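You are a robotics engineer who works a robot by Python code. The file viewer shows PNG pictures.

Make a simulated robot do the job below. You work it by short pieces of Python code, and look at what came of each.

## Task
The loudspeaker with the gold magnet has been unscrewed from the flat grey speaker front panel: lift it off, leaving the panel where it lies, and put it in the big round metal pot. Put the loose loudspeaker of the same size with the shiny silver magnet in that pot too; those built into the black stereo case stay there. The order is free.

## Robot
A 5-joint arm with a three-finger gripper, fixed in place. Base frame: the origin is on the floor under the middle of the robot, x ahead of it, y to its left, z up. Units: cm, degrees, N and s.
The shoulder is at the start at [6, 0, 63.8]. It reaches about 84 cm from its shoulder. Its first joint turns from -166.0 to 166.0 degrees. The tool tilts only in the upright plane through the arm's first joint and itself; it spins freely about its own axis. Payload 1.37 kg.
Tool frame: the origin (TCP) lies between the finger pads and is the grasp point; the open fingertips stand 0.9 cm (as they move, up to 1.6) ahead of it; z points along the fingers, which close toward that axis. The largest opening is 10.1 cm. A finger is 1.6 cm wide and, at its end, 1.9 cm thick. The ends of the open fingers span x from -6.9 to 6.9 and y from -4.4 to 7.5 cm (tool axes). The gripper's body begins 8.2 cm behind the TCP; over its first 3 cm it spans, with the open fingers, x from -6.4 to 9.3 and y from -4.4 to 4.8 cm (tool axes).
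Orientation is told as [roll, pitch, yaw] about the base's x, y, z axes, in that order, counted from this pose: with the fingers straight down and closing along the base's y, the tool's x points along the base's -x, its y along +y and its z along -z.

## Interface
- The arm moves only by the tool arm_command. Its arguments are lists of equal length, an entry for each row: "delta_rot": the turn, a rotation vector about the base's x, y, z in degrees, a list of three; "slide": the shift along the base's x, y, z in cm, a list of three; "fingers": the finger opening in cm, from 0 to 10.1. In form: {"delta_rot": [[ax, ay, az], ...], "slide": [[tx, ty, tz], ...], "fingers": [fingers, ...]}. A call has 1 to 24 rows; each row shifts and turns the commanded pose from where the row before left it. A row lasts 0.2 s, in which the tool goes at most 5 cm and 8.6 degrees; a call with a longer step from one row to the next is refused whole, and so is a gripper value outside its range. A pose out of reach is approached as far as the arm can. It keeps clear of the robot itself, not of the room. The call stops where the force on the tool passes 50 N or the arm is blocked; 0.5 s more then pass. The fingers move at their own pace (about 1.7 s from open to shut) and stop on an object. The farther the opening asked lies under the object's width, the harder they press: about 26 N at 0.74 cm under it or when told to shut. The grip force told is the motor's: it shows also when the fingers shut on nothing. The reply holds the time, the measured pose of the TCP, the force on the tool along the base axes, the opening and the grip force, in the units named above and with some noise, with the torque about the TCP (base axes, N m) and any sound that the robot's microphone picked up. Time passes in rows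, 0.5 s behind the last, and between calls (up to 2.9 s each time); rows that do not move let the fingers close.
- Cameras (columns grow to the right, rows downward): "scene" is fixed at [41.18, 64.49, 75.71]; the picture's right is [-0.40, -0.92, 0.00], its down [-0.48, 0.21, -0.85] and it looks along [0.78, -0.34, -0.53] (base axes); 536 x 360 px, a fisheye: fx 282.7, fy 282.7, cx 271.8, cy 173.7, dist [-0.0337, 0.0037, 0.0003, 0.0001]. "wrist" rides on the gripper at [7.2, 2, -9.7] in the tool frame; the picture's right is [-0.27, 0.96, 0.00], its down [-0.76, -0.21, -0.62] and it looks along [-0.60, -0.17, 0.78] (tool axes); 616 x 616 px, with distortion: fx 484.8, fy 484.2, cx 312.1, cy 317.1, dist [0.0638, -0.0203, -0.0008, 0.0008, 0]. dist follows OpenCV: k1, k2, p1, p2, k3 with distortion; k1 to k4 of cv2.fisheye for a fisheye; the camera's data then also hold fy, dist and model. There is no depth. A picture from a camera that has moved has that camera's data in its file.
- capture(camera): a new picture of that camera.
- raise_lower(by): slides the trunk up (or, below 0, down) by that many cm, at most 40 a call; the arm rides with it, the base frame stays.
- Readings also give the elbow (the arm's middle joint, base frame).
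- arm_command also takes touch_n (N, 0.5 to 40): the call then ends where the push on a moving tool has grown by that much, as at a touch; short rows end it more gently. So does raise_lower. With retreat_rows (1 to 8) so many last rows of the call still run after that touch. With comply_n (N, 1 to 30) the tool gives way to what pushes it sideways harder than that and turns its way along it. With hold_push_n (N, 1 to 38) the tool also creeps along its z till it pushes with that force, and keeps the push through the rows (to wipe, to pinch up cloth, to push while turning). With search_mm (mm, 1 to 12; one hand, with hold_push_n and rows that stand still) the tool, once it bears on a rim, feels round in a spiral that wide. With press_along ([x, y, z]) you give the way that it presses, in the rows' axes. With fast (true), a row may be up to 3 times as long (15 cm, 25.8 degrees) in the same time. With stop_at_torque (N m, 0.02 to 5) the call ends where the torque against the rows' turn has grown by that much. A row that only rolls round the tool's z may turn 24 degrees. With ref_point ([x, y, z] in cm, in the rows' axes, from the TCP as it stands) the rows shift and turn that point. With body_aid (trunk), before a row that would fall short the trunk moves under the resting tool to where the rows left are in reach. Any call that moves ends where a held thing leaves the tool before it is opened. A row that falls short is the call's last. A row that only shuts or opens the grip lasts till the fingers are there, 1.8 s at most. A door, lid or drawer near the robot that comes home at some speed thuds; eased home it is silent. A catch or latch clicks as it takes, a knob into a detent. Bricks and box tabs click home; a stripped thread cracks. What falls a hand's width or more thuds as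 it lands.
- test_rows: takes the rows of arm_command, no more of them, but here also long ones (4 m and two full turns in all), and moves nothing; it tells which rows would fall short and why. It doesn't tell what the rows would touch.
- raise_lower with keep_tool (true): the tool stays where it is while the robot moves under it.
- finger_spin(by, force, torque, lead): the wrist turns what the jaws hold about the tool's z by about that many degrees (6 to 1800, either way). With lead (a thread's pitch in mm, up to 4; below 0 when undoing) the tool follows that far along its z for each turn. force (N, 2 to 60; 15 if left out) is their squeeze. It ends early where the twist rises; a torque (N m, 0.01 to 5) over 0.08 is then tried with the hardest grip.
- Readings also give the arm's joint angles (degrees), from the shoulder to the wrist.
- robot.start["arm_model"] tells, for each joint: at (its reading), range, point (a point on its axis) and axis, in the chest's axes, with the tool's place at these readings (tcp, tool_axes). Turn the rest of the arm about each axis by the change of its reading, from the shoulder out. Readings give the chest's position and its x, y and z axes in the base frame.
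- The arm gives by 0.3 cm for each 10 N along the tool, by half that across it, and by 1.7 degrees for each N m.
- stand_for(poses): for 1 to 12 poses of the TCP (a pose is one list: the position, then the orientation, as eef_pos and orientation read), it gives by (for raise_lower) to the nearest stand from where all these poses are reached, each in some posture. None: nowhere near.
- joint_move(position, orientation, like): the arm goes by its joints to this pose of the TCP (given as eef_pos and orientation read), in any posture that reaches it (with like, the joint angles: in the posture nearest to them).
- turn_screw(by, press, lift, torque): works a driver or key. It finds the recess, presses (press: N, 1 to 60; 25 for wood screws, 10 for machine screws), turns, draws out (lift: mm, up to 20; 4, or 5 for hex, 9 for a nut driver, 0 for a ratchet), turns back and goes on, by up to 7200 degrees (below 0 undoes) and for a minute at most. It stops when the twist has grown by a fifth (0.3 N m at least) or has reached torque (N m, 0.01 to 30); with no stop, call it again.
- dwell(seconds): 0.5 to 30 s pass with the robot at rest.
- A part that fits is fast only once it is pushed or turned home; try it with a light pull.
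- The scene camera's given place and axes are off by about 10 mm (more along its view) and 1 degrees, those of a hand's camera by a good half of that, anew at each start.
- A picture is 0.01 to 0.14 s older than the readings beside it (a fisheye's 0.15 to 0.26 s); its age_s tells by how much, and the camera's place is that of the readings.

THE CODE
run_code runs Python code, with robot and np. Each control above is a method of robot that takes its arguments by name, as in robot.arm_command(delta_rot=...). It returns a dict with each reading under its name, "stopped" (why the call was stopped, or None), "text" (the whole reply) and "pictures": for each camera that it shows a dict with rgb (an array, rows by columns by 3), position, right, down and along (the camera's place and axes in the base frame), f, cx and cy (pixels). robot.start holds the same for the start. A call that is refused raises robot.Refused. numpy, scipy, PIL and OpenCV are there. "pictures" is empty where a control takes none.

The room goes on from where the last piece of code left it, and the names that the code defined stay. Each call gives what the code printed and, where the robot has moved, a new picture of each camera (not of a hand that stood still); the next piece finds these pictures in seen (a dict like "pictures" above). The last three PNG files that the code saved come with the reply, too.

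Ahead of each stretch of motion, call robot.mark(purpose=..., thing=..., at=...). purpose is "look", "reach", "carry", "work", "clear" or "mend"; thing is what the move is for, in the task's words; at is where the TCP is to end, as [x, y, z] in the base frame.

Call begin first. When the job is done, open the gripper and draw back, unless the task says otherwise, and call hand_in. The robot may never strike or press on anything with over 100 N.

Request:
begin()

```text
The code runs in /workdir/runs/start0.
clock: 0.0
eef_pos: [41.75, 2.14, 40.3]
orientation: [0.1, 0.0, 0.0]
ft_force: [0.6, -0.8, -0.2]
torque: [0.02, -0.01, 0.05]
width: 9.84
finger_force: 0.1
joint angles: [-3.5, 39.6, 0.0, 122.0, 0.0, 18.5, 3.5]
elbow: [30.13, 1.32, 87.83]
trunk travel left (down, up): [-3.7, 55.3]
chest position: [0.02, 0.01, 63.73]
chest axes: [[1.0, -0.0002, 0.0], [0.0002, 1.0, -0.0007], [0.0, 0.0007, 1.0]]
at 0 s; pictures: scene, wrist
```

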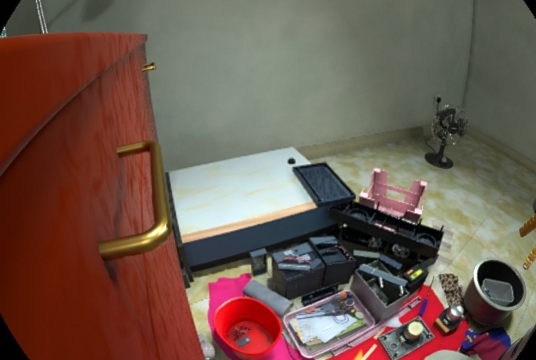

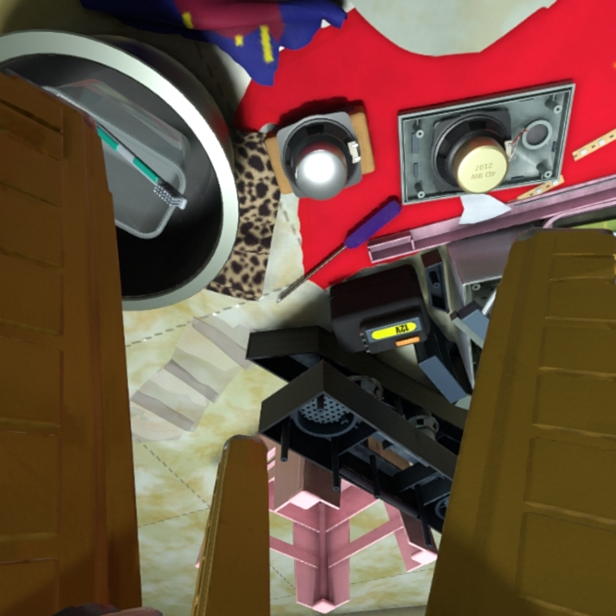

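```python
import cv2, json
from PIL import Image
S=robot.start
print({k:v for k,v in S.items() if k not in('pictures','text')})
for k,p in S['pictures'].items():
    print(k,{a:b for a,b in p.items() if a!='rgb'})
def crop(p,box,s,name):
    im=Image.fromarray(p['rgb'] if isinstance(p,dict) else p).crop(box)
    im=im.resize((int(im.width*s),int(im.height*s)),Image.LANCZOS); im.save(name)
crop(S['pictures']['scene'],(356,230,536,360),6,'a.png')
crop(S['pictures']['wrist'],(250,50,616,270),4,'b.png')
crop(S['pictures']['wrist'],(0,0,308,330),3,'c.png')
```

```text
{'stopped': None, 'clock': 0.0, 'eef_pos': [41.75, 2.14, 40.3], 'orientation': [0.1, 0.0, 0.0], 'ft_force': [0.6, -0.8, -0.2], 'torque': [0.02, -0.01, 0.05], 'width': 9.84, 'finger_force': 0.1, 'joint angles': [-3.5, 39.6, 0.0, 122.0, 0.0, 18.5, 3.5], 'elbow': [30.13, 1.32, 87.83], 'trunk travel left (down, up)': [-3.7, 55.3], 'chest position': [0.02, 0.01, 63.73], 'chest axes': [[1.0, -0.0002, 0.0], [0.0002, 1.0, -0.0007], [0.0, 0.0007, 1.0]], 'arm_model': {'at': [-3.47, 39.55, 0.0, 121.96, 0.0, 18.49, 3.49], 'range': [[-164.0, 164.0], [-84.0, 118.0], [0.0, 0.0], [2.0, 147.0], [0.0, 0.0], [-115.0, 115.0], [-172.0, 172.0]], 'point': [[6.0, -0.04, -15.63], [6.0, -0.05, 0.01], [12.44, 0.34, 7.82], [30.16, 1.4, 23.82], [36.14, 1.77, 16.94], [41.81, 2.13, -0.03], [41.81, 2.13, -7.03]], 'axis': [[0.0, 0.0007, -1.0], [-0.0606, 0.9982, 0.0007], [0.0, 0.0, 0.0], [-0.0606, 0.9982, 0.0007], [0.0, 0.0, 0.0], [-0.0606, 0.9982, 0.0007], [-0.0001, 0.0007, -1.0]], 'slides': [False, False, False, False, False, False, False], 'tcp': [41.81, 2.14, -23.52], 'tool_axes': [[-1.0, 0.0003, 0.0001], [0.0003, 1.0, 0.0007], [-0.0001, 0.0007, -1.0]]}}
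scene {'position': array([41.18, 64.49, 75.71]), 'right': array([-0.3991, -0.9169,  0.    ]), 'down': array([-0.4841,  0.2107, -0.8493]), 'along': array([ 0.7787, -0.3389, -0.5279]), 'f': 282.7, 'cx': 271.8, 'cy': 173.7, 'fy': 282.7, 'dist': array([-0.0337,  0.0037,  0.0003,  0.0001]), 'model': 'fisheye', 'age_s': 0.249}
wrist {'position': array([34.66,  4.19, 50.02]), 'right': array([2.652e-01, 9.643e-01, 3.000e-04]), 'down': array([ 0.7572, -0.2084,  0.6191]), 'along': array([ 0.5969, -0.1639, -0.7854]), 'f': 484.8, 'cx': 312.1, 'cy': 317.1, 'fy': 484.2, 'dist': array([ 0.0638, -0.0203, -0.0008,  0.0008,  0.    ]), 'model': 'radial', 'age_s': 0.139}
at 0 s; pictures: a.png, b.png, c.png
```

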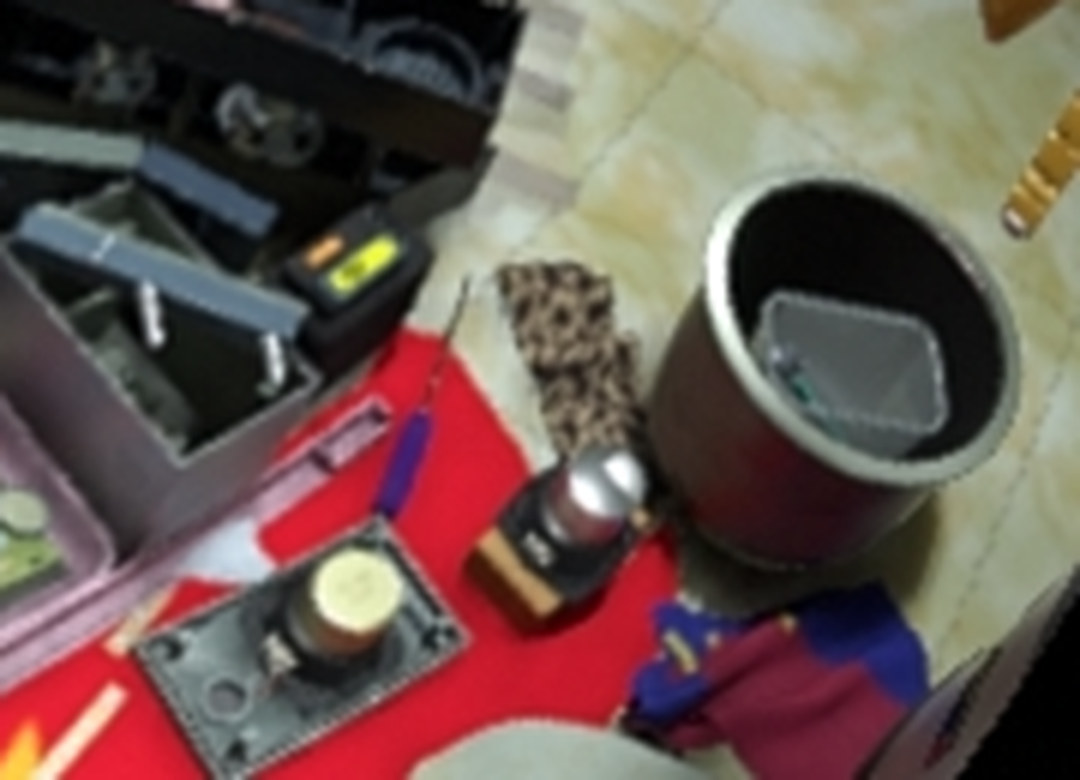

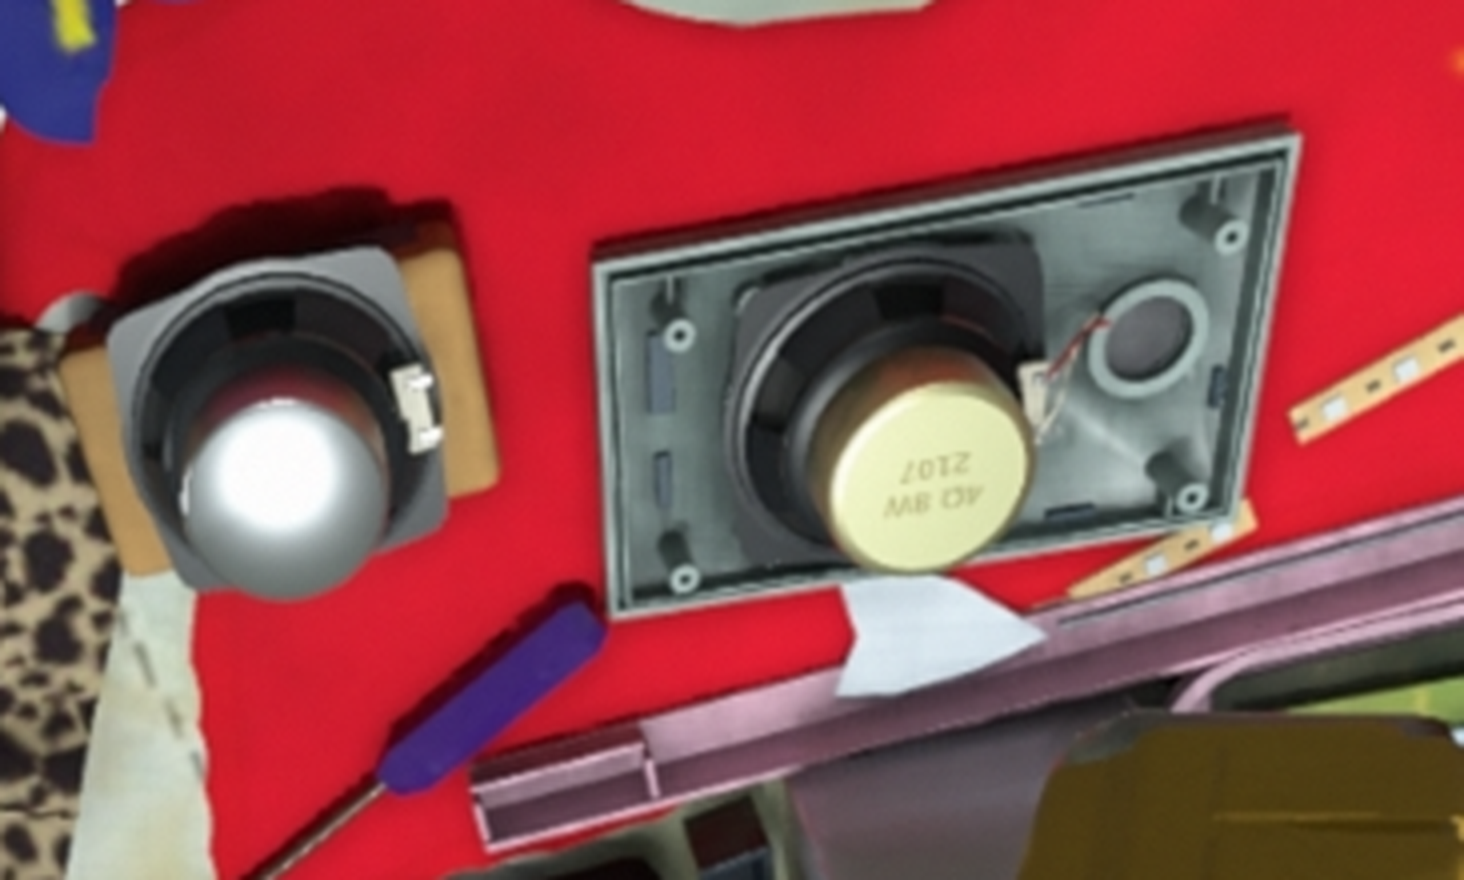

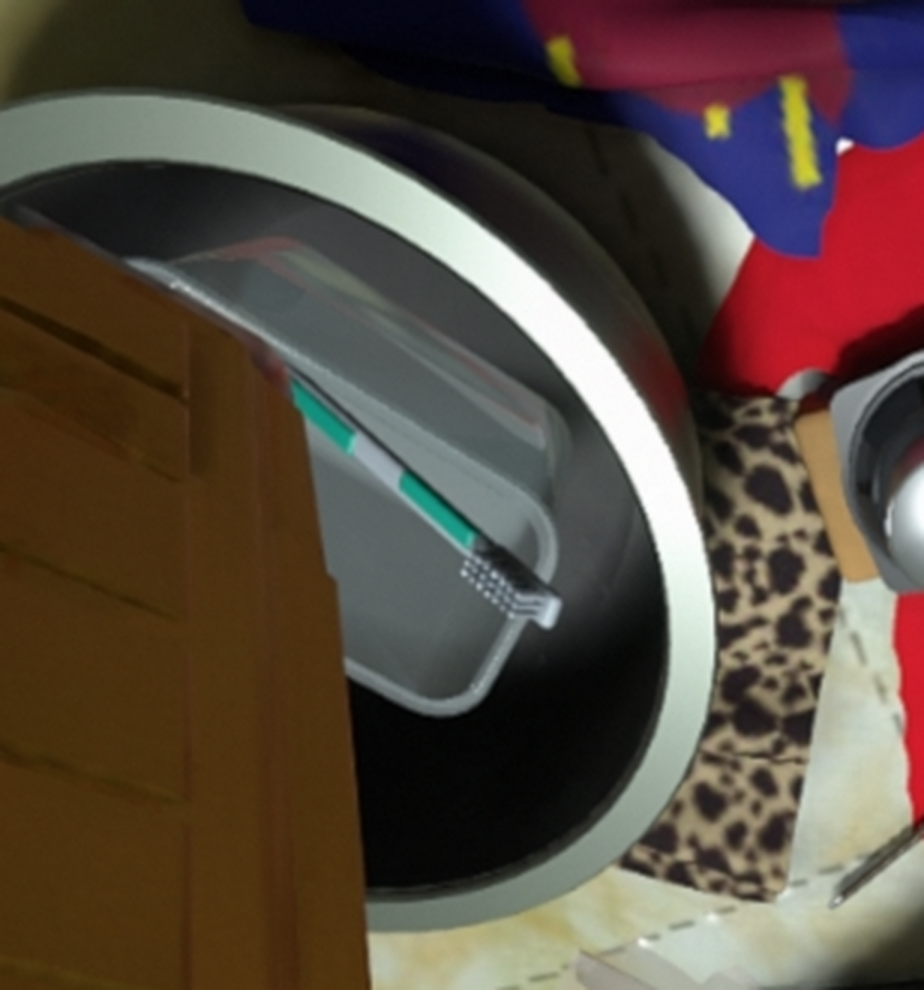

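```python
def KK(p): return np.array([[p['f'],0,p['cx']],[0,p.get('fy',p['f']),p['cy']],[0,0,1.]])
def Rc(p): return np.array([p['right'],p['down'],p['along']]).T
def ray(p,uv):
    uv=np.array(uv,float).reshape(-1,1,2)
    if p.get('model')=='fisheye': n=cv2.fisheye.undistortPoints(uv,KK(p),np.array(p['dist'],float))
    else: n=cv2.undistortPoints(uv,KK(p),np.array(p['dist'],float))
    n=n.reshape(-1,2); d=np.c_[n,np.ones(len(n))]@Rc(p).T
    return (d/np.linalg.norm(d,axis=1)[:,None]).squeeze()
def proj(p,X):
    X=(np.array(X,float).reshape(-1,3)-p['position'])@Rc(p)
    if p.get('model')=='fisheye': uv,_=cv2.fisheye.projectPoints(X.reshape(-1,1,3),np.zeros(3),np.zeros(3),KK(p),np.array(p['dist'],float))
    else: uv,_=cv2.projectPoints(X,np.zeros(3),np.zeros(3),KK(p),np.array(p['dist'],float))
    return uv.reshape(-1,2).squeeze()
def onz(p,uv,z):
    d=np.atleast_2d(ray(p,uv)); return (p['position']+d*((z-p['position'][2])/d[:,2])[:,None]).squeeze()
def tri(obs):
    A=np.zeros((3,3));b=np.zeros(3)
    for p,uv in obs:
        d=ray(p,uv);M=np.eye(3)-np.outer(d,d);A+=M;b+=M@p['position']
    X=np.linalg.solve(A,b)
    return X.round(2),[round(float(np.linalg.norm(np.cross(X-p['position'],ray(p,uv)))),2) for p,uv in obs]
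s0=S['pictures']['scene'];w0=S['pictures']['wrist']
def A(x,y): return (356+x/6-.5,230+y/6-.5)
def B(x,y): return (250+x/4-.5,50+y/4-.5)
def C(x,y): return (x/3-.5,y/3-.5)
for n,a,b in [('gold',A(357,589),B(930,477)),('silver',A(605,483),B(285,498)),('pc1',A(468,637),B(594,263)),('pc2',A(380,517),B(612,617)),('pc3',A(135,648),B(1240,522)),('screwdr tip',A(467,277),C(836,903)),('12V',A(365,265),(393,330)),('leo',A(500,266),C(778,900)),('brush',A(785,358),C(540,610))]:
    print(n,tri([(s0,a),(w0,b)]))
imgs=[robot.capture(camera='scene')['pictures']['scene'] for i in range(10)]
avg=np.mean([i['rgb'].astype(float) for i in imgs],0)
g=(255*(avg/255)**0.6).astype(np.uint8)
crop(g,(446,245,536,335),11,'a.png')
imgs=[robot.capture(camera='wrist')['pictures']['wrist'] for i in range(6)]
avgw=np.mean([i['rgb'].astype(float) for i in imgs],0)
gw=(255*(avgw/255)**0.6).astype(np.uint8)
crop(gw,(0,0,308,330),3,'c.png')
crop(gw,(420,90,570,210),8,'b.png')
```

```text
gold (array([54.04, 14.94,  6.13]), [1.3, 1.3])
silver (array([49.52,  0.97,  8.61]), [1.34, 1.34])
pc1 (array([48.7 ,  8.7 ,  1.75]), [1.34, 1.34])
pc2 (array([57.4 ,  7.86,  2.05]), [1.42, 1.42])
pc3 (array([59.29, 23.54,  1.45]), [1.61, 1.61])
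screwdr tip (array([65.92, -8.41,  2.48]), [1.15, 1.15])
12V (array([67.3 ,  4.14, 10.52]), [1.08, 1.08])
leo (array([ 64.98, -10.5 ,   2.91]), [1.07, 1.07])
brush (array([46.8 , -9.79, 13.73]), [1.42, 1.42])
at 0 s; pictures: a.png, c.png, b.png
```

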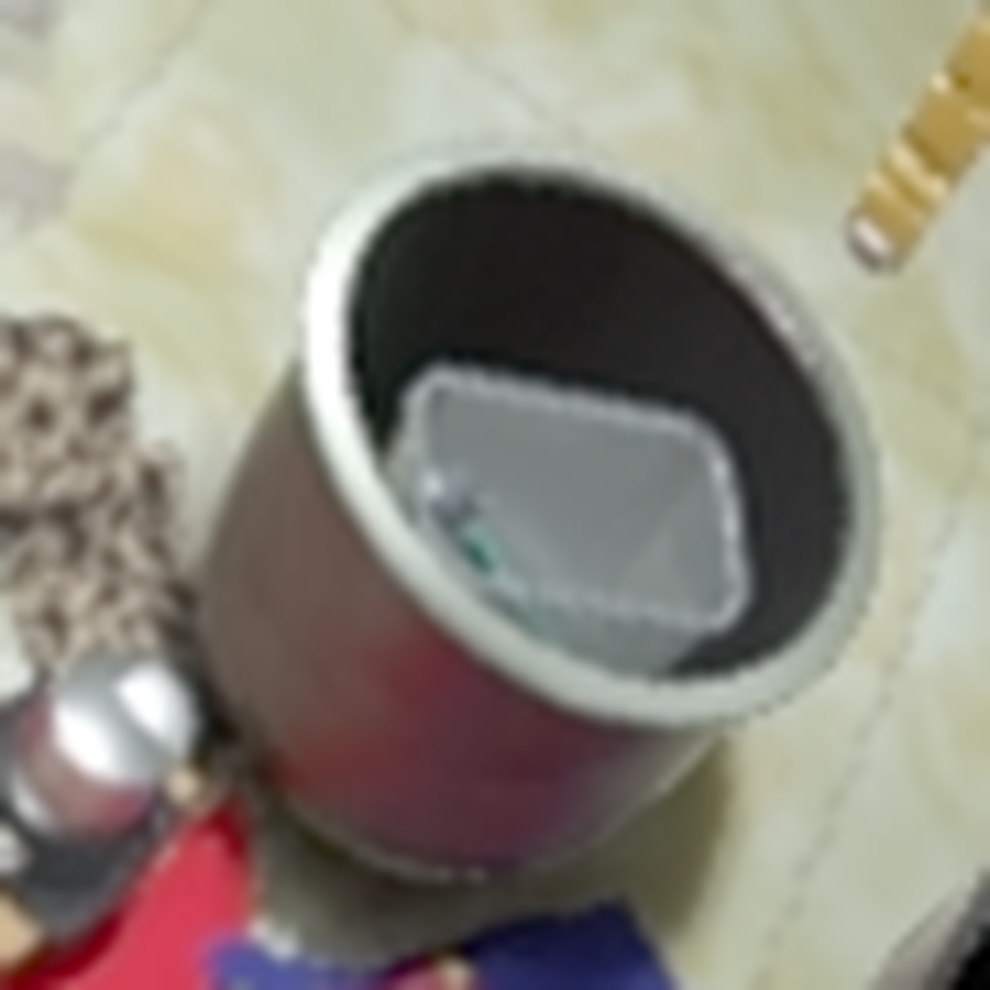

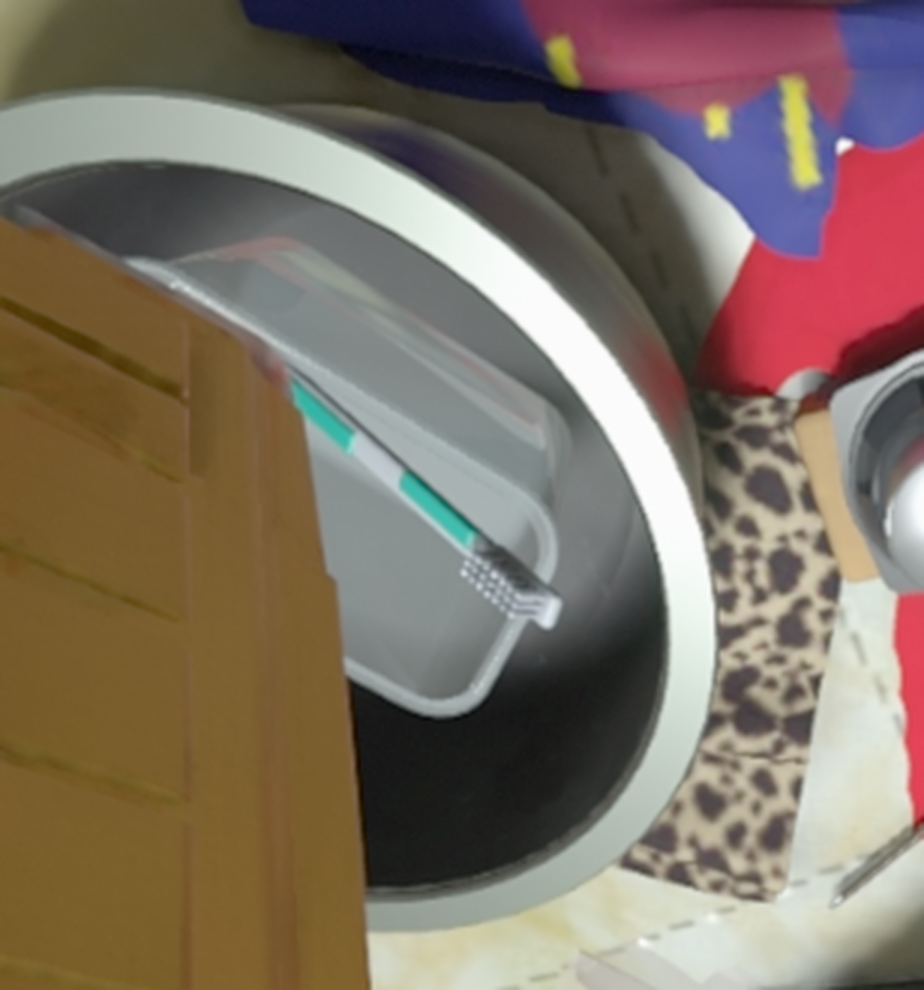

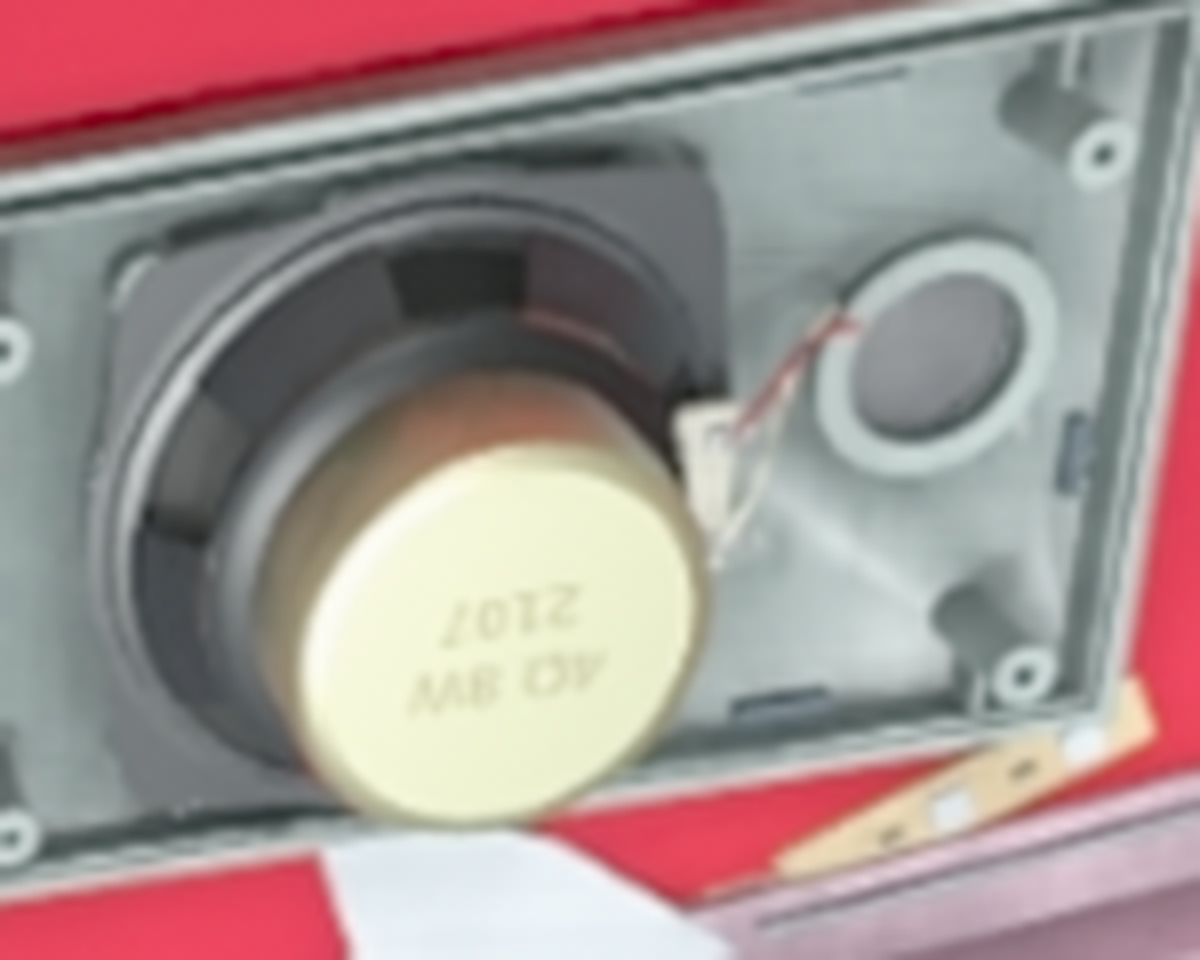

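```python
from scipy.optimize import least_squares
from scipy.spatial.transform import Rotation as Rot
def adj(p,e):
    q=dict(p);R=Rc(p);R2=R@Rot.from_rotvec(np.radians(e[3:6])).as_matrix()
    q['position']=p['position']+R@np.array(e[:3]);q['right'],q['down'],q['along']=R2.T;return q
pairs=[('gold',A(357,589),B(930,477),None),('pc1',A(468,637),B(594,263),None),('pc2',A(380,517),B(612,617),None),('pc3',A(135,648),B(1240,522),None),('screwdr tip',A(467,277),C(836,903),0.4),('12V',A(365,265),(393,330),None),('leo',A(500,266),C(778,900),0.5),('tw',A(228,693),B(1148,338),None),('led',A(118,690),B(1297,425),0.4),('paper',A(253,520),B(836,695),None),('redc',A(437,333),(303,277),None)][:-1]
def res(x):
    s=adj(s0,x[:6]);w=adj(w0,x[6:12]);r=list(x[:6]/[.7,.7,1.2,.7,.7,.7])+list(x[6:12]/[.4,.4,.6,.4,.4,.4])
    for i,(n,a,b,z) in enumerate(pairs):
        X=x[12+3*i:15+3*i]
        r+=list((proj(s,X)-a)/.6)+list((proj(w,X)-b)/1)
        if z is not None:r.append((X[2]-z)/.4)
    return np.array(r)
x0=np.r_[np.zeros(12),np.concatenate([tri([(s0,a),(w0,b)])[0] for n,a,b,z in pairs])]
o=least_squares(res,x0);print(o.x[:12].round(2),o.cost)
for i,pp in enumerate(pairs):print(pp[0],o.x[12+3*i:15+3*i].round(2))
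sc=adj(s0,o.x[:6]);wc=adj(w0,o.x[6:12])
def A2(x,y): return (446+x/11-.5,245+y/11-.5)
inn_w=[C(*q) for q in [(0,190),(150,162),(300,197),(450,280),(580,410),(655,560),(665,680),(620,790),(520,870),(400,900)]]
inn_s=[A2(*q) for q in [(350,310),(385,215),(500,163),(640,205),(760,305),(835,440),(848,540),(800,640),(680,680),(540,645),(420,530),(365,420)]]
def rf(x):
    return np.r_[np.linalg.norm(onz(wc,inn_w,x[2])[:,:2]-x[:2],axis=1)-x[3],np.linalg.norm(onz(sc,inn_s,x[2])[:,:2]-x[:2],axis=1)-x[3]]
o2=least_squares(rf,[45,-15,20,11]);print('pot',o2.x.round(2),o2.fun.round(2))
for n,a,b in [('silver',A(605,483),B(285,498)),('tubcorner',A2(425,378),C(450,712)),('brush',A2(430,485),C(548,610)),('green',A2(470,540),C(470,537))]:
    print(n,tri([(sc,a),(wc,b)]))
for z in (10,12,14):
    print(z,onz(sc,[A2(*q) for q in [(420,368),(725,418),(752,628),(530,595)]],z).round(1).tolist(), onz(wc,[C(*q) for q in [(460,730),(570,520),(150,270)]],z).round(1).tolist())
```

```text
[ 0.09 -0.47  1.37  0.74 -0.43  0.38  0.06 -0.15 -0.32  0.24  0.08 -0.13] 6.992958215512413
gold [55.28 15.08  5.5 ]
pc1 [49.9   8.69  0.89]
pc2 [58.94  7.78  1.01]
pc3 [60.68 23.73  0.99]
screwdr tip [68.12 -9.32  0.5 ]
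12V [69.1   3.98  9.48]
leo [ 67.23 -11.59   0.7 ]
tw [55.38 21.43  0.88]
led [5.903e+01 2.539e+01 2.000e-02]
paper [63.25 13.5   0.41]
pot [ 45.92 -17.02  12.91  10.08] [ 0.04  0.01 -0.15 -0.22 -0.18 -0.02  0.11  0.12  0.14  0.21 -0.14  0.13
  0.23 -0.26 -0.44 -0.09  0.32  0.4   0.1   0.15 -0.17 -0.28]
silver (array([50.93,  0.64,  7.34]), [0.04, 0.04])
tubcorner (array([ 51.65, -16.  ,   9.87]), [0.03, 0.03])
brush (array([ 48.86, -11.18,  11.06]), [0.04, 0.04])
green (array([ 46.85, -13.17,   8.97]), [0.17, 0.17])
10 [[52.0, -16.0, 10.0], [42.4, -24.7, 10.0], [36.9, -18.0, 10.0], [43.8, -12.0, 10.0]] [[52.3, -15.9, 10.0], [47.0, -9.9, 10.0], [38.4, -17.3, 10.0]]
12 [[51.7, -13.6, 12.0], [42.4, -22.0, 12.0], [37.1, -15.5, 12.0], [43.8, -9.6, 12.0]] [[51.4, -14.9, 12.0], [46.3, -9.2, 12.0], [38.2, -16.3, 12.0]]
14 [[51.4, -11.1, 14.0], [42.4, -19.3, 14.0], [37.3, -13.0, 14.0], [43.8, -7.3, 14.0]] [[50.5, -13.9, 14.0], [45.7, -8.4, 14.0], [38.0, -15.2, 14.0]]
at 0 s; pictures: none, as the robot has not moved
```

```python
R0=np.diag([-1.,1,-1])
def Rtool(o): return Rot.from_euler('xyz',o,degrees=True).as_matrix()@R0
Rt=Rtool(S['orientation']);camR=Rt.T@Rc(w0);camT=Rt.T@(w0['position']-S['eef_pos'])
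def camat(pos,o):
    q=dict(w0);R=Rtool(o);q['position']=np.array(pos)+R@camT;q['right'],q['down'],q['along']=(R@camR).T;return q
th=np.linspace(0,2*np.pi,60)
def circ(c,r): return np.c_[c[0]+r*np.cos(th),c[1]+r*np.sin(th),np.full(len(th),c[2])]
ims=[]
for pos,y in [((45.5,0.5,32),-45),((47,0.5,27),-45),((51,.6,16),-45)]:
    q=camat(pos,[0,0,y]);im=w0['rgb'].copy()
    for c,r in [((45.9,-17,12.9),10.1),((51,.6,7.3),2.3),((55.3,15,5.5),2.3)]:
        cv2.polylines(im,[proj(q,circ(c,r)).astype(np.int32)],True,(0,255,0),2)
    ims.append(im)
Image.fromarray(np.hstack(ims)).save('a.png')
print(robot.stand_for(poses=[[51,.6,5.5,0,0,-45],[55.3,15,4,0,0,-20],[46,-17,3.5,0,0,-45],[46,-17,24,0,0,-45],[55,15,24,0,0,0],[51,-22,3.5,0,0,0]])['text'])
print(robot.test_rows(delta_rot=[[0,0,-45],[0,0,0],[0,0,0],[0,0,0]],slide=[[4,-1.5,-8],[5.2,0,-16],[0,0,-10.5],[4.3,14.5,-2]],fingers=[10,10,7,7])['text'])
print(onz(wc,[B(103,325),B(390,240),B(450,525),B(178,595)],2.6).round(2))
print(onz(wc,[B(740,290),B(1045,235),B(735,565)],1).round(2))
print(onz(wc,[B(832,490),B(1030,460),B(945,382),B(915,572)],5.5).round(2))
```

```text
by: None
would fall short: row 4 (row 4: joint 2 at its end (1 is at the shoulder); short by 5.4 cm and 0.0 degrees; no clear posture reaches the last pose from here; with body_aid the robot looks for a place from which the rows are in reach)
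[[47.61 -2.91  2.6 ]
 [47.56  4.08  2.6 ]
 [54.6   4.08  2.6 ]
 [54.58 -3.12  2.6 ]]
[[51.4  11.98  1.  ]
 [52.13 19.01  1.  ]
 [58.39 11.12  1.  ]]
[[54.95 12.88  5.5 ]
 [55.47 17.3   5.5 ]
 [53.11 15.5   5.5 ]
 [57.54 14.63  5.5 ]]
at 0 s; pictures: scene, wrist, a.png
```

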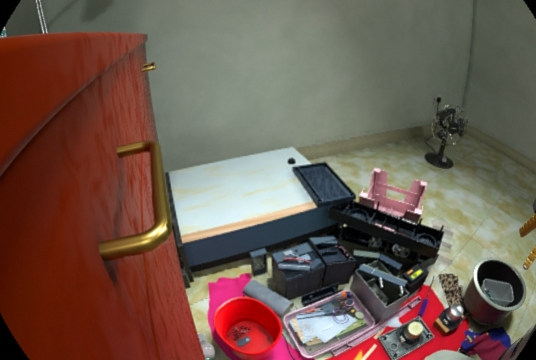

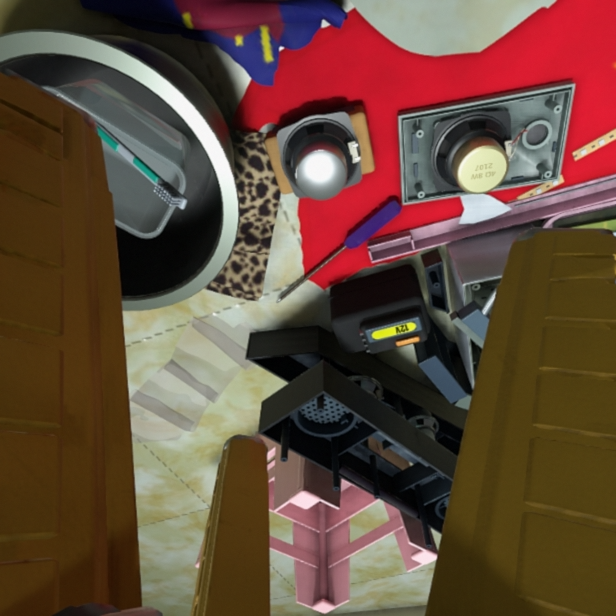

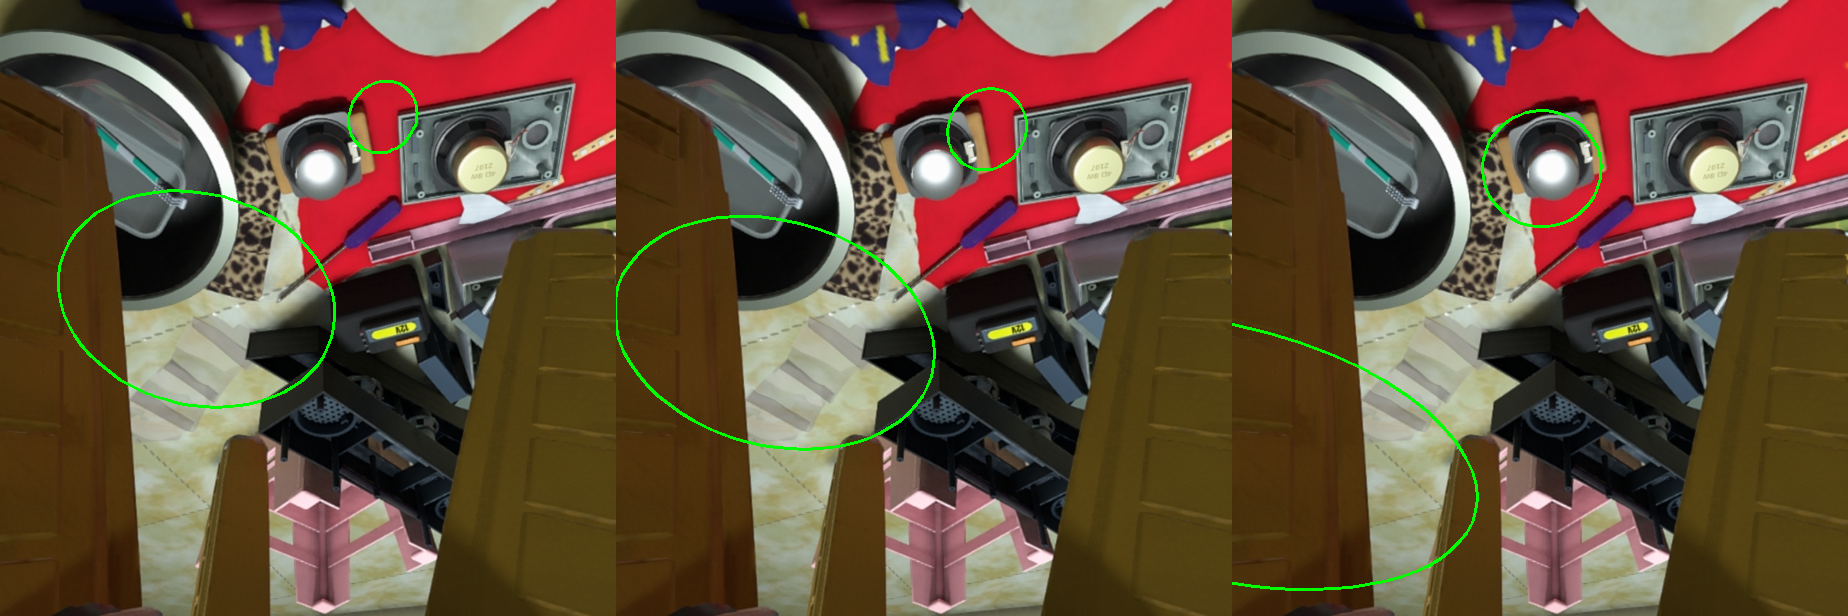

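```python
def Rlean(pos,yaw,lean):
    a=np.arctan2(pos[1],pos[0]-6); ax=np.array([np.sin(a),-np.cos(a),0])
    return Rot.from_rotvec(ax*np.radians(lean))*Rot.from_euler('z',yaw,degrees=True)
def pose(pos,yaw,lean): return list(pos)+Rlean(pos,yaw,lean).as_euler('xyz',degrees=True).round(2).tolist()
print(Rtool(pose([55,15,4],0,5)[3:])[:,2])
for l in (0,1,2,3,4,6):
    print(l,robot.stand_for(poses=[pose([55.3,15,4.3],-20,l)])['text'])
for P in ([51,.6,5.8],[46,-17,3.5],[50,-22,3.5],[41,-12,3.5]):
    print(P,robot.stand_for(poses=[pose(P,-45,0)])['text'])
for pos,y in [((45.5,0.5,32),-65),((44.5,0.5,30),-65),((44.5,0.5,30),-70)]:
    q=camat(pos,[0,0,y]);u=proj(q,circ((45.9,-17,12.9),10.1));print(u.min(0),u.max(0),proj(q,[51,.6,7.3]))
```

```text
[ 0.08332939  0.02556628 -0.99619405]
0 by: None
1 by: None
2 by: None
3 by: None
4 by: None
6 by: None
[51, 0.6, 5.8] by: 0.0
[46, -17, 3.5] by: 0.0
[50, -22, 3.5] by: None
[41, -12, 3.5] by: 0.0
[145.86975441 219.22567595] [409.17024987 421.13837994] [394.6153589   89.19929204]
[152.66694972 236.60372553] [426.77884986 440.41214467] [414.33794375 100.34619823]
[174.23274865 237.70002467] [447.72407661 440.92985726] [416.63809551  90.41307987]
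at 0 s; pictures: scene, wrist
```

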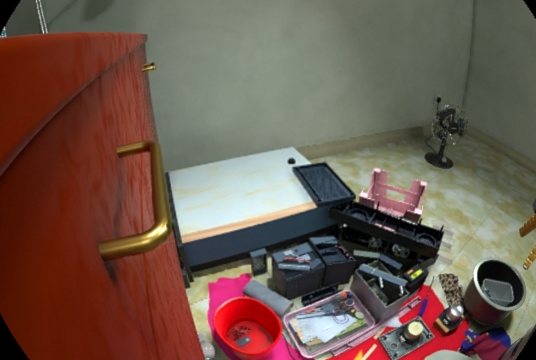

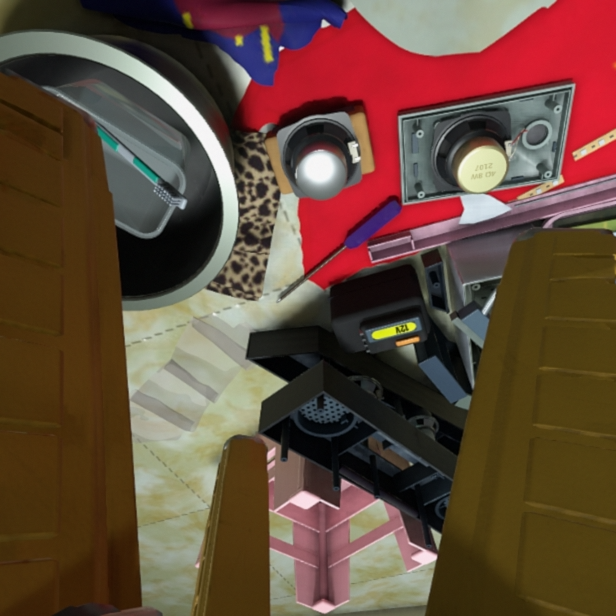

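```python
robot.mark(purpose='reach',thing='loudspeaker with the shiny silver magnet',at=[51,0.6,6])
r=robot.raise_lower(by=-3.7);print(r['text'])
for l in (0,1,2,3,4,6,8,10,12):
    print(l,robot.stand_for(poses=[pose([55.3,15,4.3],-20,l)])['text'])
for P in ([51,.6,5.8],[46,-17,3.5],[50,-22,3.5],[41,-12,3.5]):
    print(P,robot.stand_for(poses=[pose(P,-45,0)])['text'])
```

```text
clock: 1.1
eef_pos: [41.9, 2.22, 36.65]
orientation: [0.1, 0.0, 0.0]
ft_force: [0.4, 0.4, -1.0]
torque: [0.0, -0.01, -0.01]
width: 9.84
finger_force: 0.1
joint angles: [-3.5, 39.6, 0.0, 121.8, 0.0, 18.6, 3.5]
elbow: [29.95, 1.5, 83.89]
trunk travel left (down, up): [0.0, 59.0]
chest position: [-0.02, 0.11, 60.1]
chest axes: [[1.0, 0.0, 0.0], [0.0, 1.0, -0.0007], [0.0, 0.0007, 1.0]]
0 by: None
1 by: None
2 by: None
3 by: None
4 by: None
6 by: None
8 by: None
10 by: None
12 by: 0.0
[51, 0.6, 5.8] by: 0.0
[46, -17, 3.5] by: 0.0
[50, -22, 3.5] by: None
[41, -12, 3.5] by: 0.0
at 1 s; pictures: scene, wrist
```

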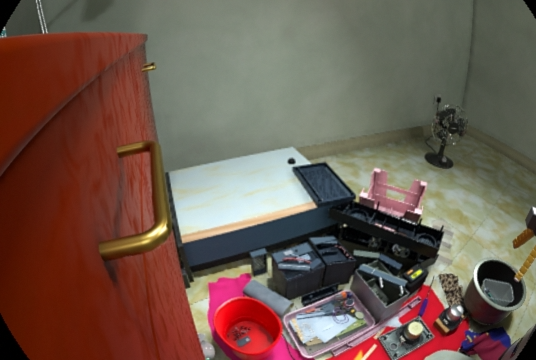

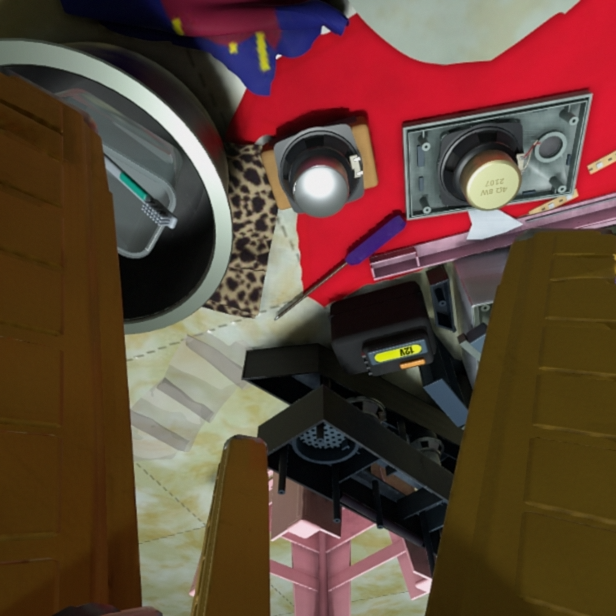

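```python
w1=seen['wrist'];s1=seen['scene'];cur=r
def test(plist):
    p=np.array(cur['eef_pos']);R=Rot.from_euler('xyz',cur['orientation'],degrees=True);dr=[];sl=[]
    for P,y,l in plist:
        R2=Rlean(P,y,l);dr.append(np.degrees((R2*R.inv()).as_rotvec()).tolist());sl.append((np.array(P)-p).tolist());p=np.array(P);R=R2
    return robot.test_rows(delta_rot=dr,slide=sl,fingers=[8]*len(dr))['text']
for l in (0,2,4,6,8,10):
    print(l,test([([54,14.6,14],-20,l),([55.3,15,4.3],-20,l)]))
print(test([([50,-22,20],-20,0),([50,-22,3.5],-20,0)]))
```

```text
0 would fall short: row 2 (row 2: the arm is stretched; short by 0.4 cm and 0.0 degrees; no clear posture reaches the last pose from here; with body_aid the robot looks for a place from which the rows are in reach)
2 every row is in reach
4 every row is in reach
6 every row is in reach
8 every row is in reach
10 every row is in reach
every row is in reach
at 1 s; pictures: scene, wrist
```

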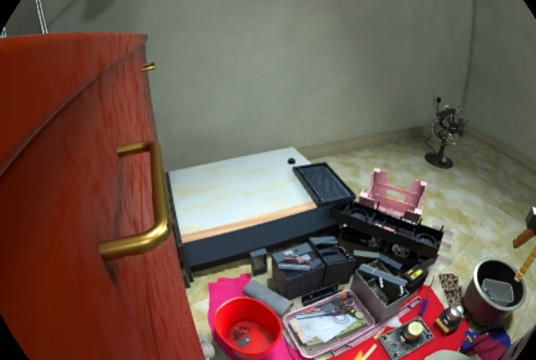

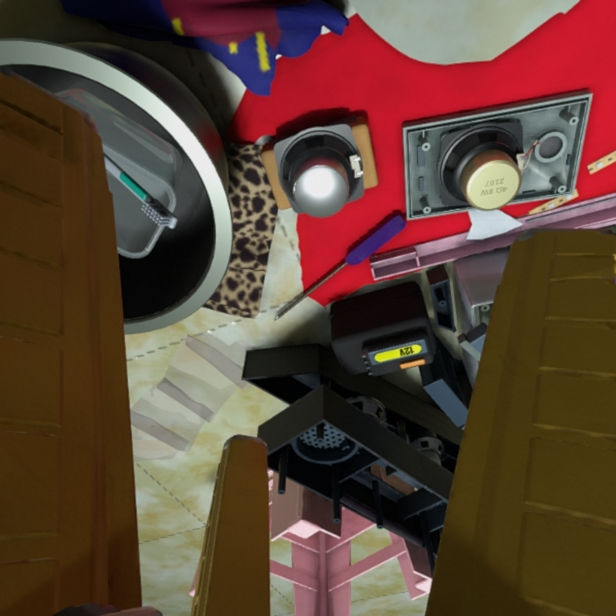

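```python
from scipy.spatial.transform import Slerp
from scipy.interpolate import PchipInterpolator
FW=10.1
def rows(way,f=None,step=3.5,rstep=7.5):
    # way: list of (pos,yaw,lean); smooth path from the measured pose
    p0=np.array(cur['eef_pos']);Rm=Rot.from_euler('xyz',cur['orientation'],degrees=True)
    z=Rtool(cur['orientation'])[:,2];a=np.arctan2(p0[1],p0[0]-6)
    l0=np.degrees(np.arctan2(z[0]*np.cos(a)+z[1]*np.sin(a),-z[2]))
    y0=np.degrees((Rlean(p0,0,l0).inv()*Rm).as_rotvec()[2]);y0+=360*round((way[0][1]-y0)/360)
    W=np.array([np.r_[p0,y0,l0]]+[np.r_[p,y,l] for p,y,l in way])
    d=np.diff(W,axis=0);T=np.r_[0,np.cumsum(np.maximum(np.maximum(np.linalg.norm(d[:,:3],axis=1)/step,np.linalg.norm(d[:,3:],axis=1)/rstep),1e-3))]
    n=max(1,int(np.ceil(T[-1])))
    while True:
        Q=PchipInterpolator(T,W)(np.linspace(0,T[-1],n+1))
        Rs=[Rlean(q[:3],q[3],q[4]) for q in Q]
        dr=[np.degrees((Rs[i+1]*Rs[i].inv()).as_rotvec()) for i in range(n)];sl=np.diff(Q[:,:3],axis=0)
        if np.linalg.norm(dr,axis=1).max()<8.5 and np.linalg.norm(sl,axis=1).max()<4.9:break
        n+=1
    ff=FW if f is None else f
    return dict(delta_rot=np.array(dr).tolist(),slide=sl.tolist(),fingers=[float(ff)]*n)
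def show(r): print({k:r.get(k) for k in('stopped','eef_pos','orientation','ft_force','torque','width','finger_force','joint angles')},[l for l in r['text'].split('\n') if 'sound' in l.lower() or 'heard' in l.lower()])
def go(way,f=None,step=3.5,rstep=7.5,**kw):
    global cur,FW
    R=rows(way,f,step,rstep);cur=robot.arm_command(**R,**kw);FW=R['fingers'][-1];show(cur);return cur
go([([45.3,0.6,29],-62,0)])
```

```text
{'stopped': None, 'eef_pos': [45.34, 0.54, 29.09], 'orientation': [-0.2, 0.1, -62.1], 'ft_force': [-0.3, 0.1, 0.1], 'torque': [0.06, -0.01, -0.02], 'width': 9.84, 'finger_force': 0.1, 'joint angles': [-0.8, 54.1, 0.0, 111.3, 0.0, 14.9, 62.9]} []
at 3 s; pictures: scene, wrist
```

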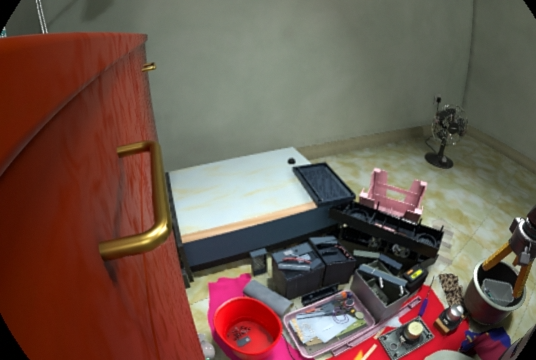

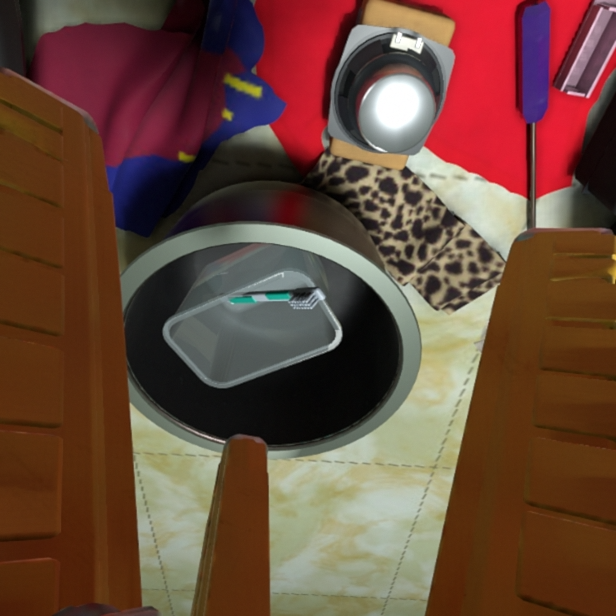

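```python
w2=seen['wrist'];s2=seen['scene'];r2=cur
def avgcap(cam,n=6):
    L=[robot.capture(camera=cam)['pictures'][cam] for i in range(n)]
    q=dict(L[0]);q['rgb']=np.mean([l['rgb'].astype(float) for l in L],0).round().astype(np.uint8)
    for k in('position','right','down','along'):q[k]=np.mean([l[k] for l in L],0)
    return q
def gam(p,g=.6): return (255*(p['rgb']/255.)**g).astype(np.uint8)
w2=avgcap('wrist')
crop(gam(w2),(110,170,430,470),4,'a.png')
crop(gam(w2,.8),(300,0,480,180),6,'b.png')
crop(gam(s2,.8),(446,200,536,335),8,'c.png')
sift=cv2.SIFT_create(contrastThreshold=0.02)
mask=np.full((616,616),255,np.uint8)
for poly in ([(0,60),(108,120),(150,616),(0,616)],[(505,220),(616,220),(616,616),(415,616)],[(220,428),(275,428),(280,616),(180,616)]):cv2.fillPoly(mask,[np.array(poly)],0)
def feats(p,m=mask):
    g=cv2.resize(cv2.cvtColor(p['rgb'],cv2.COLOR_RGB2GRAY),None,fx=2,fy=2,interpolation=cv2.INTER_CUBIC)
    k,d=sift.detectAndCompute(g,cv2.resize(m,None,fx=2,fy=2));return (np.array([q.pt for q in k])-.25+.5)/2-.5,d
def match(a,b,ma=mask,mb=mask,tol=.5):
    ka,da=feats(a,ma);kb,db=feats(b,mb);out=[]
    for m,n in cv2.BFMatcher().knnMatch(da,db,k=2):
        if m.distance<.75*n.distance:
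            X,e=tri([(a,ka[m.queryIdx]),(b,kb[m.trainIdx])])
            if e[0]<tol and -4<X[2]<20: out.append((ka[m.queryIdx],kb[m.trainIdx],X,e[0]))
    return out
w0a=dict(w0);w0a['rgb']=avgw.astype(np.uint8)
for k in('position','right','down','along'):w0a[k]=np.mean([l[k] for l in imgs],0)
M02=match(w0a,w2);print(len(M02))
for m in M02[::2]:print(m[0].round(),m[1].round(),m[2],m[3])
```

```text
112
[114. 147.] [252. 301.] [ 44.22 -16.1    7.22] 0.33
[129. 158.] [263. 298.] [ 44.99 -14.61   8.68] 0.37
[136. 157.] [267. 292.] [ 45.24 -14.29   8.2 ] 0.29
[219. 289.] [466. 299.] [ 63.46 -15.12   2.44] 0.28
[236. 286.] [475. 282.] [ 62.99 -12.68   3.39] 0.27
[238. 291.] [484. 284.] [ 64.31 -13.13   2.52] 0.25
[239.  40.] [227. 114.] [40.14 -3.66  2.46] 0.19
[240. 288.] [481. 281.] [ 63.34 -12.29   3.58] 0.25
[242. 140.] [321. 175.] [47.62 -6.11  3.48] 0.24
[242. 256.] [448. 253.] [ 59.93 -10.88   2.51] 0.27
[244. 154.] [340. 180.] [49.2  -6.56  2.58] 0.23
[245. 255.] [448. 249.] [ 59.83 -10.54   2.49] 0.27
[246. 265.] [460. 256.] [ 61.02 -10.83   2.65] 0.27
[246. 138.] [322. 169.] [47.52 -5.63  3.59] 0.24
[246. 188.] [376. 201.] [52.44 -7.57  2.68] 0.25
[248. 248.] [438. 244.] [58.12 -9.36  4.26] 0.27
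[249. 192.] [382. 200.] [52.85 -7.37  2.72] 0.25
[250. 254.] [451. 244.] [59.9  -9.98  2.5 ] 0.28
[250. 184.] [374. 194.] [52.16 -7.05  2.65] 0.25
[251. 152.] [341. 172.] [49.11 -5.82  2.8 ] 0.23
[251.  83.] [273. 127.] [43.43 -3.74  2.7 ] 0.2
[252. 269.] [469. 253.] [ 61.62 -10.36   2.77] 0.27
[252. 230.] [425. 225.] [56.89 -8.58  2.97] 0.26
[252. 145.] [335. 166.] [48.51 -5.49  2.75] 0.24
[253. 226.] [422. 220.] [56.62 -8.31  2.77] 0.26
[254. 215.] [410. 211.] [55.42 -7.83  2.61] 0.25
[254. 134.] [323. 157.] [47.41 -4.8   3.39] 0.23
[255. 211.] [407. 207.] [55.03 -7.55  2.64] 0.25
[257. 227.] [426. 218.] [56.78 -8.    2.85] 0.26
[257. 216.] [414. 208.] [55.57 -7.47  2.72] 0.25
[258. 202.] [399. 197.] [54.11 -6.84  2.75] 0.25
[259. 241.] [441. 226.] [57.89 -8.01  3.83] 0.26
[260. 258.] [465. 235.] [60.67 -8.99  2.5 ] 0.27
[261. 246.] [448. 228.] [58.36 -7.92  4.12] 0.27
[261. 217.] [418. 205.] [55.77 -7.09  2.77] 0.25
[263. 225.] [428. 208.] [56.69 -7.19  2.81] 0.26
[265. 218.] [422. 202.] [56.06 -6.85  2.74] 0.25
[267. 235.] [442. 213.] [57.66 -7.12  3.33] 0.27
[267. 201.] [405. 187.] [54.23 -5.91  2.78] 0.24
[268. 222.] [429. 201.] [56.47 -6.62  2.83] 0.25
[269. 194.] [399. 181.] [53.61 -5.53  2.8 ] 0.23
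[270. 206.] [413. 188.] [54.9  -5.84  2.75] 0.24
[271. 223.] [433. 198.] [56.82 -6.37  2.65] 0.28
[273. 201.] [409. 181.] [54.36 -5.33  2.87] 0.24
[281. 207.] [422. 176.] [55.19 -4.73  2.99] 0.26
[286. 119.] [325. 113.] [46.7  -1.42  4.65] 0.14
[290. 233.] [462. 182.] [58.54 -4.74  2.53] 0.26
[298. 239.] [476. 178.] [59.31 -4.08  2.85] 0.25
[300. 269.] [517. 200.] [63.12 -5.08  2.85] 0.23
[307. 274.] [530. 194.] [63.92 -4.43  2.81] 0.27
[311. 206.] [442. 134.] [55.04 -1.26  4.62] 0.43
[325. 291.] [574. 184.] [66.75 -3.03  2.85] 0.27
[335. 140.] [380.  59.] [49.09  2.53  6.14] 0.22
[352. 146.] [399.  42.] [49.7   3.8   7.14] 0.16
[371. 257.] [582.  94.] [62.51  3.11  4.93] 0.18
[376. 255.] [581.  86.] [61.49  3.72  6.24] 0.2
at 3 s; pictures: a.png, b.png, c.png
```

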